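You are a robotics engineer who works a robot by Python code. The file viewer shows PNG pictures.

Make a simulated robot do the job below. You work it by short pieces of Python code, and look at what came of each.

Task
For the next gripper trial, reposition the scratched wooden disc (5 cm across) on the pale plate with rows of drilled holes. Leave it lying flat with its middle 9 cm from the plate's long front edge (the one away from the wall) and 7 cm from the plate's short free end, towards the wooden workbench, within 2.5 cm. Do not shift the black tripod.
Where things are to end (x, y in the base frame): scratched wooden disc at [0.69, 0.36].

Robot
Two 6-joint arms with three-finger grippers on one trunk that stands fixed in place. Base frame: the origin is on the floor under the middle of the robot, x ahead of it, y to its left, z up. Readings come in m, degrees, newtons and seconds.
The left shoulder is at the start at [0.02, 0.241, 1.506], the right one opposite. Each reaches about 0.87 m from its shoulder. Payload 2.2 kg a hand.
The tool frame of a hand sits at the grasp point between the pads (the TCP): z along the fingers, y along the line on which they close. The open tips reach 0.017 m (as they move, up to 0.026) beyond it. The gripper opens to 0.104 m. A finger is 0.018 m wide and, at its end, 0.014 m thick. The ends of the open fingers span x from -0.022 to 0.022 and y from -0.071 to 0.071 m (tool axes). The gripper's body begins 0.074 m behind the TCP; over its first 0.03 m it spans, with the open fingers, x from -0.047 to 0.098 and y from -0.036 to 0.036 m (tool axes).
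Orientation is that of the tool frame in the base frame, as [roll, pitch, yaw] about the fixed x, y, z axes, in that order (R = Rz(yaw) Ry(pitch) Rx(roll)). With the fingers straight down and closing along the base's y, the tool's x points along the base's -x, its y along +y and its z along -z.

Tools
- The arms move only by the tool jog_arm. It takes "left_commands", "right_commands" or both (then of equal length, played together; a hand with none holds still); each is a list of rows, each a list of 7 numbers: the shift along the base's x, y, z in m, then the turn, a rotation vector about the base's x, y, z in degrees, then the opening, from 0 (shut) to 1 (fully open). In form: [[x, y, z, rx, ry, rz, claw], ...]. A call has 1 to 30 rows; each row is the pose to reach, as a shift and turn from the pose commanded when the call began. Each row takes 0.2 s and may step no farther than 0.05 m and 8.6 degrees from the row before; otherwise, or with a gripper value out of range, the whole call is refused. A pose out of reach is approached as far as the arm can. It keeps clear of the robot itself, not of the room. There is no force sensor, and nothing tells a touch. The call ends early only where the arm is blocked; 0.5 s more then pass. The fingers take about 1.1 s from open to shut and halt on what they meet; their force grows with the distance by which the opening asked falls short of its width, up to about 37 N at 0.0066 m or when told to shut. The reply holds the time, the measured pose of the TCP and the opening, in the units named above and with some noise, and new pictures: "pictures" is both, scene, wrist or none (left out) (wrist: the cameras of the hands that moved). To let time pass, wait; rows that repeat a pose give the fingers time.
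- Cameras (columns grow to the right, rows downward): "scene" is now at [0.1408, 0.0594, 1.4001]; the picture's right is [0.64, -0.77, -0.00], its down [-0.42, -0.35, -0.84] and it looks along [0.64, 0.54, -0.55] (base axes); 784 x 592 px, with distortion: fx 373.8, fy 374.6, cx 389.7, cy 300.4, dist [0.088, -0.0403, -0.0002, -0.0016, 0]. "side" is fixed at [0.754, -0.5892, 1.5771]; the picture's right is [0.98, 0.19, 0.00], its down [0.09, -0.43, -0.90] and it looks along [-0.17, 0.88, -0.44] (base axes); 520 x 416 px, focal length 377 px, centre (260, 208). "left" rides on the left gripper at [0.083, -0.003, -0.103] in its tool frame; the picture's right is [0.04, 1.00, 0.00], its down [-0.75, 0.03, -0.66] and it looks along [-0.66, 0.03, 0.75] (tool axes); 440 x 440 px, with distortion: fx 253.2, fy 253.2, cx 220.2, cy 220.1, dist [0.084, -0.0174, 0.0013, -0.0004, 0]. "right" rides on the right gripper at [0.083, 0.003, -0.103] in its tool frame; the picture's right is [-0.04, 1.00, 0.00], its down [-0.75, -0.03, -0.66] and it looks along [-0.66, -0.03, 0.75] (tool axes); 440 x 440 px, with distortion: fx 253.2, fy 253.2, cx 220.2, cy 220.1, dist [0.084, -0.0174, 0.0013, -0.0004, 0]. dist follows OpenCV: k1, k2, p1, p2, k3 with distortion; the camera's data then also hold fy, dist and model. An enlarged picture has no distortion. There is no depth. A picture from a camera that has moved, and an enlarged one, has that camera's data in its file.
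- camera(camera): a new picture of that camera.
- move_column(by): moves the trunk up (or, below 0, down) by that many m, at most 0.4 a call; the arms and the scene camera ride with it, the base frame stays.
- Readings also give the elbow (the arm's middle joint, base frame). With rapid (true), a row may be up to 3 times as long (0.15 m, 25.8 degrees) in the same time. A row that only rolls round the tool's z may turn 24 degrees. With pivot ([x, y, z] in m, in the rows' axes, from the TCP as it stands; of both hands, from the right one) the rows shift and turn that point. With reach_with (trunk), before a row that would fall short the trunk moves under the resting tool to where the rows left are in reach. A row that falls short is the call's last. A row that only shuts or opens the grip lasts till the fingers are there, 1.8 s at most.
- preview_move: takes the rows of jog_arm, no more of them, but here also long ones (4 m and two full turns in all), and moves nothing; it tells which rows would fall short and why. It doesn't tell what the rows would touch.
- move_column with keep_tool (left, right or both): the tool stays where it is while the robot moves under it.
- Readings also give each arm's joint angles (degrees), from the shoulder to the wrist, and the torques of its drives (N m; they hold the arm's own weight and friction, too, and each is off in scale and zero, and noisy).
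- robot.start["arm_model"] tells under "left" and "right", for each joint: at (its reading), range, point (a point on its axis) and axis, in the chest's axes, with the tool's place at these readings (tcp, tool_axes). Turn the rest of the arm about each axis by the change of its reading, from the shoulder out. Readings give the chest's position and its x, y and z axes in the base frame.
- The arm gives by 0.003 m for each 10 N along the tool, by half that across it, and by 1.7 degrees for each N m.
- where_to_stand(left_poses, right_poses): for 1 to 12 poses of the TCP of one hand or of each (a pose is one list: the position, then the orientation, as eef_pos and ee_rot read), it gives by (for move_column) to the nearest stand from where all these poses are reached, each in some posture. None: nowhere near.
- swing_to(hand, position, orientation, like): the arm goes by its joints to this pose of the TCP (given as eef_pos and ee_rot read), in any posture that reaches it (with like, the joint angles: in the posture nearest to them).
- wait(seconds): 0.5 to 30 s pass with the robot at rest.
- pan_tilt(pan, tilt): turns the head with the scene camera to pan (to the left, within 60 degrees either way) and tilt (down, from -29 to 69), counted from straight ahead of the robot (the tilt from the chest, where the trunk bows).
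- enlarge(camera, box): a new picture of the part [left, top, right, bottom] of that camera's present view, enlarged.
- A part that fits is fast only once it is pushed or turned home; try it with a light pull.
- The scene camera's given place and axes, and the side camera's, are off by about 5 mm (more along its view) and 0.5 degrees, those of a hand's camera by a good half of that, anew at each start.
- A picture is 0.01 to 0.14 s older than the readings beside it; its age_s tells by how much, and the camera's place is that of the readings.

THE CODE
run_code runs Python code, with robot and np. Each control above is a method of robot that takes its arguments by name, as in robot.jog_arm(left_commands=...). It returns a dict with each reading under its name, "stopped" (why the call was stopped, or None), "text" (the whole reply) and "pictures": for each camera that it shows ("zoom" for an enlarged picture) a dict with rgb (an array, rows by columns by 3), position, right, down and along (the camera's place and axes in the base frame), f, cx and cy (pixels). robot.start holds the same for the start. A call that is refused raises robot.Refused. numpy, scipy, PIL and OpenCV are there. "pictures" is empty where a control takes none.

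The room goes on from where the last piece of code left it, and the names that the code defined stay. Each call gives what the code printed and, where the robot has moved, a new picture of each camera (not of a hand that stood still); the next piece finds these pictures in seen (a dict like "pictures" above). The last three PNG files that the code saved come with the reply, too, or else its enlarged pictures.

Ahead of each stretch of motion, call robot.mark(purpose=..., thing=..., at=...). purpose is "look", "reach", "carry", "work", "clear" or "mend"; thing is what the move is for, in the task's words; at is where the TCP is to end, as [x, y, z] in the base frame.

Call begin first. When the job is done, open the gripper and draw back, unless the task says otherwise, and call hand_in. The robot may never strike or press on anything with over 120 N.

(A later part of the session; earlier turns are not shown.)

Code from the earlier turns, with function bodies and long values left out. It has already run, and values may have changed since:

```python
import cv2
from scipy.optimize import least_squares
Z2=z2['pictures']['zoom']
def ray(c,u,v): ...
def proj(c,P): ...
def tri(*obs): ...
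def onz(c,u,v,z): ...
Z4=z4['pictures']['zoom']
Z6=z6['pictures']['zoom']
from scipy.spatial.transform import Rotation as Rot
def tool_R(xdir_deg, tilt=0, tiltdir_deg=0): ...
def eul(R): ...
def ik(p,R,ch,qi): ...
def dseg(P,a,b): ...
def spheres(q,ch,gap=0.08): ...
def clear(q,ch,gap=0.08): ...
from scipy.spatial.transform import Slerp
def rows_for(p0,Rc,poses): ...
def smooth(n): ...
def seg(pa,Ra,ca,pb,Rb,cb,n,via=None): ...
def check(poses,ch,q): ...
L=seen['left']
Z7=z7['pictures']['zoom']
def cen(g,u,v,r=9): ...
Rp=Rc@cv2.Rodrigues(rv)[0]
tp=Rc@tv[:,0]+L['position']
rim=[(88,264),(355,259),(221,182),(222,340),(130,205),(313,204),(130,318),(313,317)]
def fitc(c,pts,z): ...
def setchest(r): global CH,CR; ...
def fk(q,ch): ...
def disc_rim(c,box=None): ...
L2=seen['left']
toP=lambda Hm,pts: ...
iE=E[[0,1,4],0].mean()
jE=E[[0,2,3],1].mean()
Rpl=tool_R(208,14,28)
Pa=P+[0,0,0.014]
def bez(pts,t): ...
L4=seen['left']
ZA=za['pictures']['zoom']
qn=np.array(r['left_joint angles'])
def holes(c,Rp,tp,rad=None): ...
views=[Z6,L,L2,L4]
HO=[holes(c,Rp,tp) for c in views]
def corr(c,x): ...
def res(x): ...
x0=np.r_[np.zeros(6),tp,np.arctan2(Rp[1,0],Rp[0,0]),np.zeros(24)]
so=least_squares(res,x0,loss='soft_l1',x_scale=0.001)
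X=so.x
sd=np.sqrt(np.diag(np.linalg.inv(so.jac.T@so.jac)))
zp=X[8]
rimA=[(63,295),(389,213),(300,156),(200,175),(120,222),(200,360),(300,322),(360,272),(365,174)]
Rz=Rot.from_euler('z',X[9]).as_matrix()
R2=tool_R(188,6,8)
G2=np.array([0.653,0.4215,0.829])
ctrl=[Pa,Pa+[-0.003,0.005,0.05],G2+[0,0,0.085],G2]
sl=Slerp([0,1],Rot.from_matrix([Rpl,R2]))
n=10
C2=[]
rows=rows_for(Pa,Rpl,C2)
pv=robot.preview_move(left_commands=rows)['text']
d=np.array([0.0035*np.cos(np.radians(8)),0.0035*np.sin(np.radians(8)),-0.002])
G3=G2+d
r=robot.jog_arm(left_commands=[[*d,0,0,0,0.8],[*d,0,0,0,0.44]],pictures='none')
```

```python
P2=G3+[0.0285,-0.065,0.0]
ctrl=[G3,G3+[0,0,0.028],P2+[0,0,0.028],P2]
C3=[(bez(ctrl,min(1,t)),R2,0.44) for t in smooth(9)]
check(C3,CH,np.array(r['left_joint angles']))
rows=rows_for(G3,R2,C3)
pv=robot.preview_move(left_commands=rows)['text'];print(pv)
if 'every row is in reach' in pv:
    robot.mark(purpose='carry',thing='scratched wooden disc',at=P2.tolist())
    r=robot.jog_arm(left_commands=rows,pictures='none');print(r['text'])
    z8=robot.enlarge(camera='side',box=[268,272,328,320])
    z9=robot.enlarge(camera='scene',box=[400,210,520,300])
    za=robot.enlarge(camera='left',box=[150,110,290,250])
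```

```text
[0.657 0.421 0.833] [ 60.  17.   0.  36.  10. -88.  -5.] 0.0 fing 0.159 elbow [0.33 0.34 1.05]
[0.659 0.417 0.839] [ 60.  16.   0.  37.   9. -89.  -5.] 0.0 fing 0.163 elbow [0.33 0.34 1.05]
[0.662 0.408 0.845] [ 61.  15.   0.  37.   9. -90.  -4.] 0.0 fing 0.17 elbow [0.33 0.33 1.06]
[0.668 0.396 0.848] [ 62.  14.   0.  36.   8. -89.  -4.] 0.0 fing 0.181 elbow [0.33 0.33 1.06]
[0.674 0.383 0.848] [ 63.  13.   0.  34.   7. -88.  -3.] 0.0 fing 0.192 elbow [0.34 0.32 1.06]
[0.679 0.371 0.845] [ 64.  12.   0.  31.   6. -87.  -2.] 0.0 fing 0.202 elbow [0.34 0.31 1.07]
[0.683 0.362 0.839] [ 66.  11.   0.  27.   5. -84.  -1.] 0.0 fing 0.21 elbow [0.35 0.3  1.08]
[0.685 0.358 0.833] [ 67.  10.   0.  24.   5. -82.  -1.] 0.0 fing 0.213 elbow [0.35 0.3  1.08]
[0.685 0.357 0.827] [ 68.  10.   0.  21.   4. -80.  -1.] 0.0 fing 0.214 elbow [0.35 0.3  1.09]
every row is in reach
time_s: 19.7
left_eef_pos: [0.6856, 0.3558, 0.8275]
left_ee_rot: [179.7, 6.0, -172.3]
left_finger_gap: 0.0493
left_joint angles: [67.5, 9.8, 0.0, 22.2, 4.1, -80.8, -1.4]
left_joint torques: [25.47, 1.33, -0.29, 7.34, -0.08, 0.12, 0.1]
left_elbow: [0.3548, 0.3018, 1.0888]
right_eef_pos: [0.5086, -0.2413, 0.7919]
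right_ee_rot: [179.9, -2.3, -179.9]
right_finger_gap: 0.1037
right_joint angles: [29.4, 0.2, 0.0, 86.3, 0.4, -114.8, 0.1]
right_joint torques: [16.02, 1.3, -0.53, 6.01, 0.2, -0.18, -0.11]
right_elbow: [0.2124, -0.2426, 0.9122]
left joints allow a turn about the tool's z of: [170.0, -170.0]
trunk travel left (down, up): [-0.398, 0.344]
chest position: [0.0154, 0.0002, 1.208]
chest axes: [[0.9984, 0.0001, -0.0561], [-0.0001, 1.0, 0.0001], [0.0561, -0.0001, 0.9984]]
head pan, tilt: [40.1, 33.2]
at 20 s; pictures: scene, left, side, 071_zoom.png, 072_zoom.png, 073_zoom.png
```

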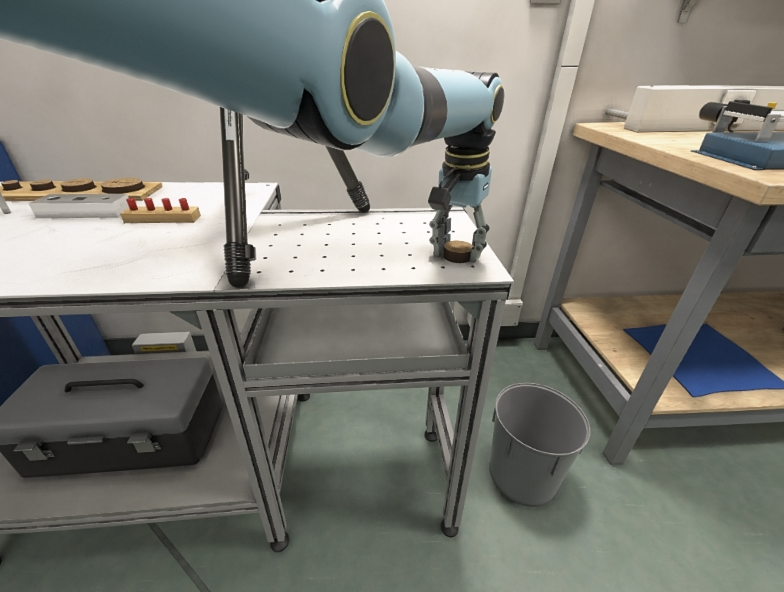

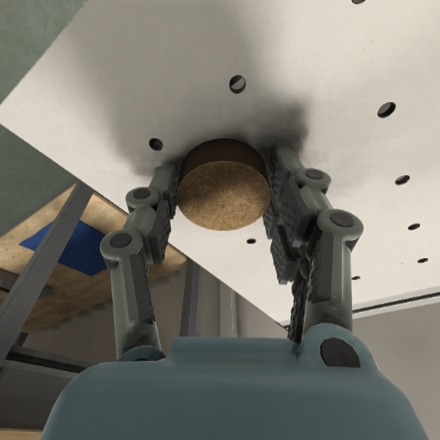

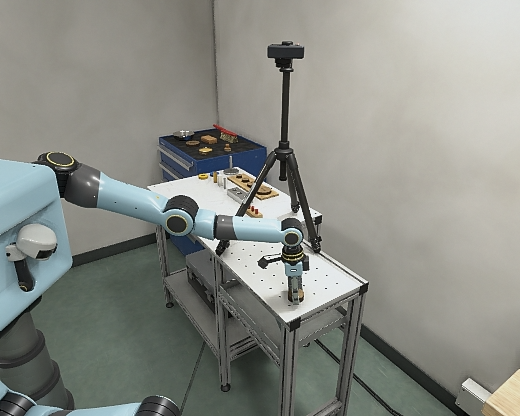

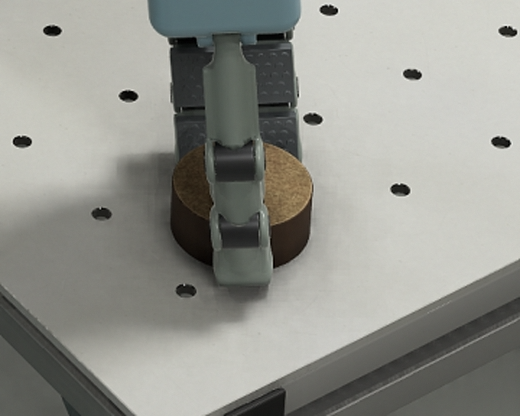

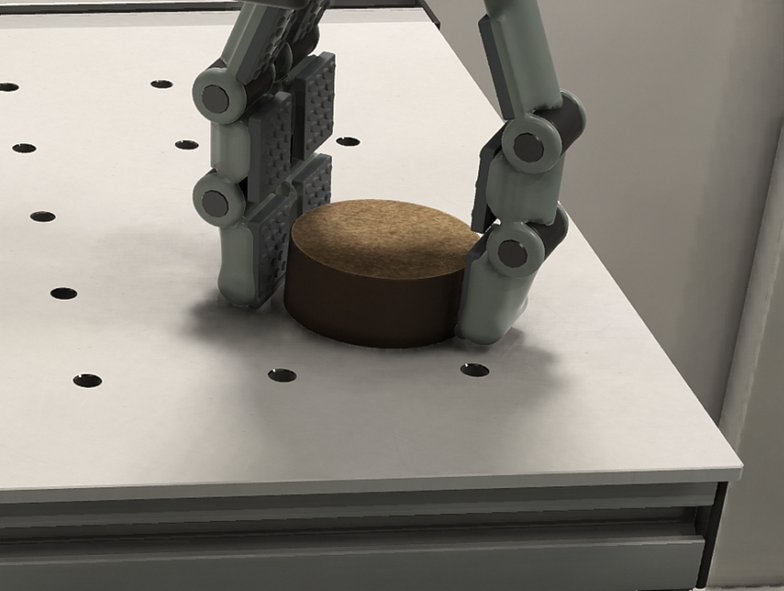

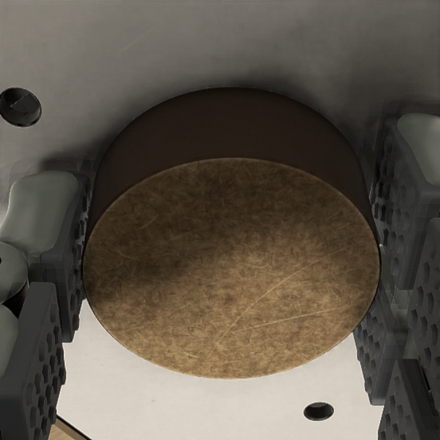

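```python
Z9=z9['pictures']['zoom']
x,e=fitc(Z9,[(290,234),(378,199),(390,279),(440,208),(330,268),(320,208)],0.8195)
c0=onz(Z9,742,466,0.7995)[:2];c1=onz(Z9,0,490,0.7995)[:2];c2=onz(Z9,443,35,0.7995)[:2]
dl=lambda p,a,b:abs((b-a)[0]*(p-a)[1]-(b-a)[1]*(p-a)[0])/np.linalg.norm(b-a)
df,ds=dl(x[:2],c0,c1),dl(x[:2],c0,c2);print(x,e,'front',df,'end',ds)
U=P2+[-0.04,-0.01,0.11];RU=tool_R(188,15,8)
ctrl=[P2,P2+[-0.004,0,0.07],U];sl=Slerp([0,1],Rot.from_matrix([R2,RU]))
C4=[(P2,R2,0.8)]+[(bez(ctrl,min(1,t)),sl(min(1,t)**2).as_matrix(),0.8+0.2*min(1,t)) for t in smooth(6)]
check(C4,CH,np.array(r['left_joint angles']))
rows=rows_for(P2,R2,C4)
pv=robot.preview_move(left_commands=rows)['text'];print(pv)
if 'every row is in reach' in pv and abs(df-0.09)<0.012 and abs(ds-0.07)<0.012:
    robot.mark(purpose='clear',thing='scratched wooden disc',at=U.tolist())
    r=robot.jog_arm(left_commands=rows,pictures='none');print(r['text'])
    z9=robot.enlarge(camera='scene',box=[400,210,520,300])
    zb=robot.enlarge(camera='side',box=[200,200,380,344])
    zc=robot.enlarge(camera='side',box=[190,30,350,270])
```

```text
[0.6797 0.3514 0.0252] 0.0005990128848328835 front 0.08976520345385193 end 0.06725930864988798
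[0.685 0.357 0.827] [ 68.  10.   0.  21.   4. -80.  -1.] 0.0 fing 0.196 elbow [0.35 0.3  1.09]
[0.684 0.357 0.843] [ 65.  10.   0.  29.   5. -86.  -1.] 0.0 fing 0.196 elbow [0.35 0.3  1.08]
[0.68  0.356 0.866] [ 62.  11.   0.  39.   5. -91.  -0.] 0.0 fing 0.199 elbow [0.34 0.3  1.06]
[0.673 0.354 0.89 ] [ 59.  11.   0.  49.   6. -97.   1.] 0.0 fing 0.205 elbow [0.33 0.31 1.05]
[0.663 0.352 0.911] [  56.   11.    0.   58.    7. -101.    2.] 0.0 fing 0.21 elbow [0.32 0.31 1.03]
[0.653 0.349 0.927] [  53.   12.    0.   67.    8. -104.    3.] 0.0 fing 0.216 elbow [0.31 0.31 1.01]
[0.645 0.347 0.937] [  51.   12.    0.   73.    8. -106.    3.] 0.0 fing 0.221 elbow [0.3  0.31 1.  ]
every row is in reach
time_s: 22.1
left_eef_pos: [0.6434, 0.3463, 0.9356]
left_ee_rot: [-180.0, 15.1, -172.0]
left_finger_gap: 0.1016
left_joint angles: [50.9, 12.1, 0.0, 73.3, 8.2, -106.2, 3.5]
left_joint torques: [24.54, 2.35, -0.16, 6.46, -0.08, 0.37, 0.06]
left_elbow: [0.3021, 0.3122, 1.0035]
right_eef_pos: [0.5089, -0.2414, 0.7917]
right_ee_rot: [179.9, -2.3, -179.9]
right_finger_gap: 0.1037
right_joint angles: [29.4, 0.2, 0.0, 86.3, 0.4, -114.9, 0.1]
right_joint torques: [17.03, 0.24, -0.84, 7.17, 0.1, -0.18, -0.06]
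right_elbow: [0.2124, -0.2426, 0.9122]
left joints allow a turn about the tool's z of: [170.0, -160.0]
trunk travel left (down, up): [-0.398, 0.344]
chest position: [0.0158, 0.0003, 1.2079]
chest axes: [[0.9984, 0.0, -0.0566], [0.0, 1.0, 0.0], [0.0566, 0.0, 0.9984]]
head pan, tilt: [40.1, 33.2]
at 22 s; pictures: scene, left, side, 077_zoom.png, 078_zoom.png, 079_zoom.png
```

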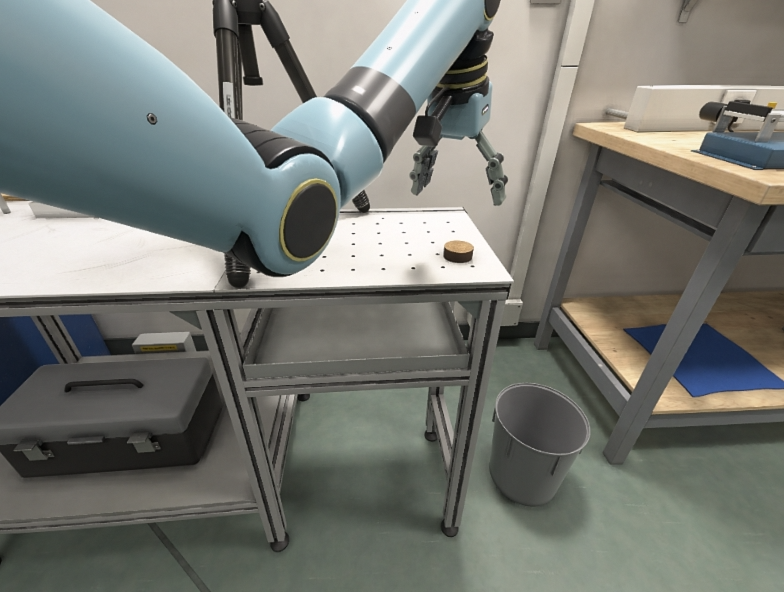

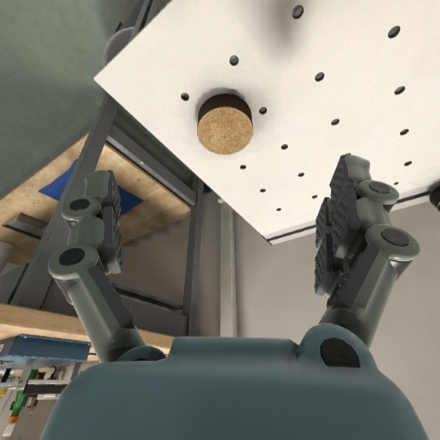

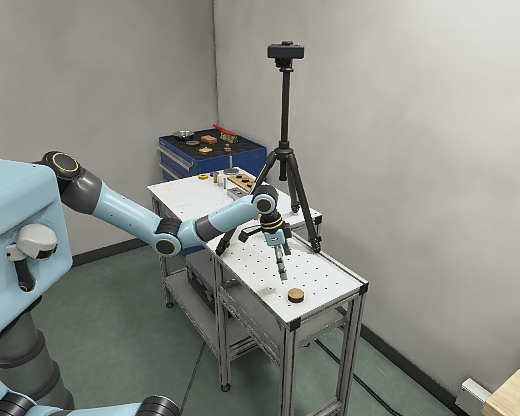

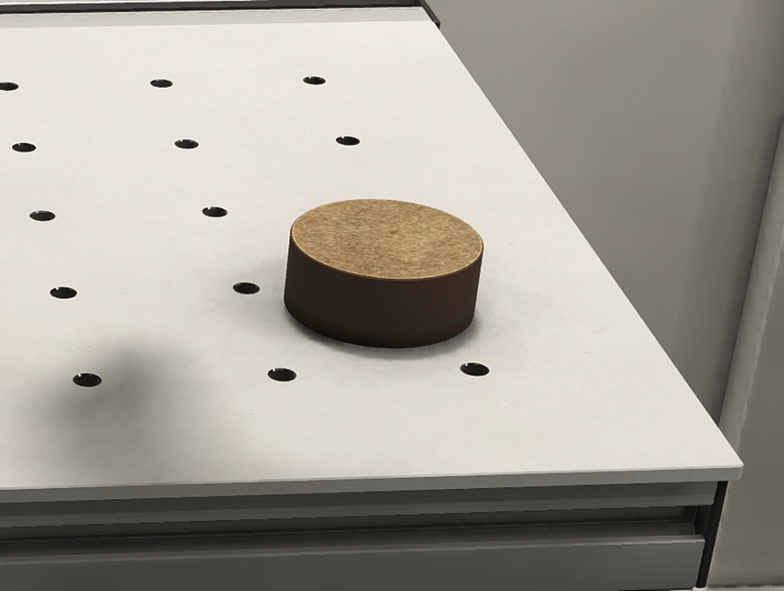

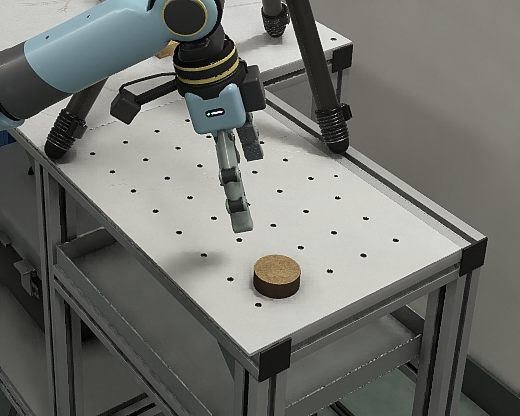

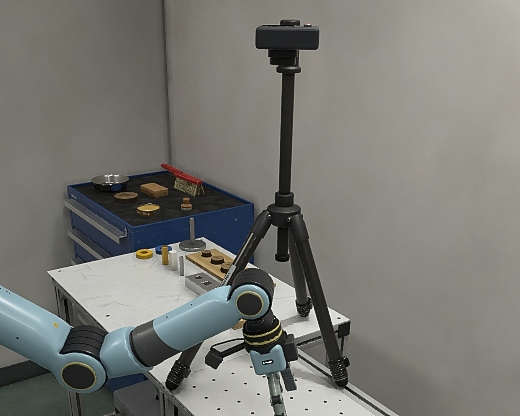

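```python
L5=seen['left'];x,e=fitc(L5,disc_rim(L5,[185,85,265,165])[::3],0.8195)
c0=onz(L5,94,79,0.7995)[:2];c1=onz(L5,168,2,0.7995)[:2];c2=onz(L5,268,240,0.7995)[:2]
print('hand cam',x,dl(x[:2],c0,c1),dl(x[:2],c0,c2))
ZB=zb['pictures']['zoom'];ZC=zc['pictures']['zoom']
print('tri',tri((z9['pictures']['zoom'],387,238),(ZB,277,270)))
def sh(a,b,box):
    f=lambda c:cv2.cvtColor(c['rgb'],cv2.COLOR_RGB2GRAY)[box[1]:box[3],box[0]:box[2]].astype(np.float32)
    return np.round(cv2.phaseCorrelate(f(a),f(b))[0],2)
print('tripod shift px',sh(Z4,ZC,[245,10,330,90]),sh(Z2,ZB,[310,95,360,160]),sh(Z2,ZB,[40,112,90,165]))
```

```text
hand cam [0.6839 0.3563 0.0249] 0.08960049516360685 0.06785964877160214
tri (array([0.6817, 0.3535, 0.8194]), [0.0015, 0.0015])
tripod shift px [ 0.   -0.02] [-0.    0.02] [-0.02  0.07]
at 22 s; pictures: none, as the robot has not moved
```

Request:
hand_in()

```text
Handed in.
```

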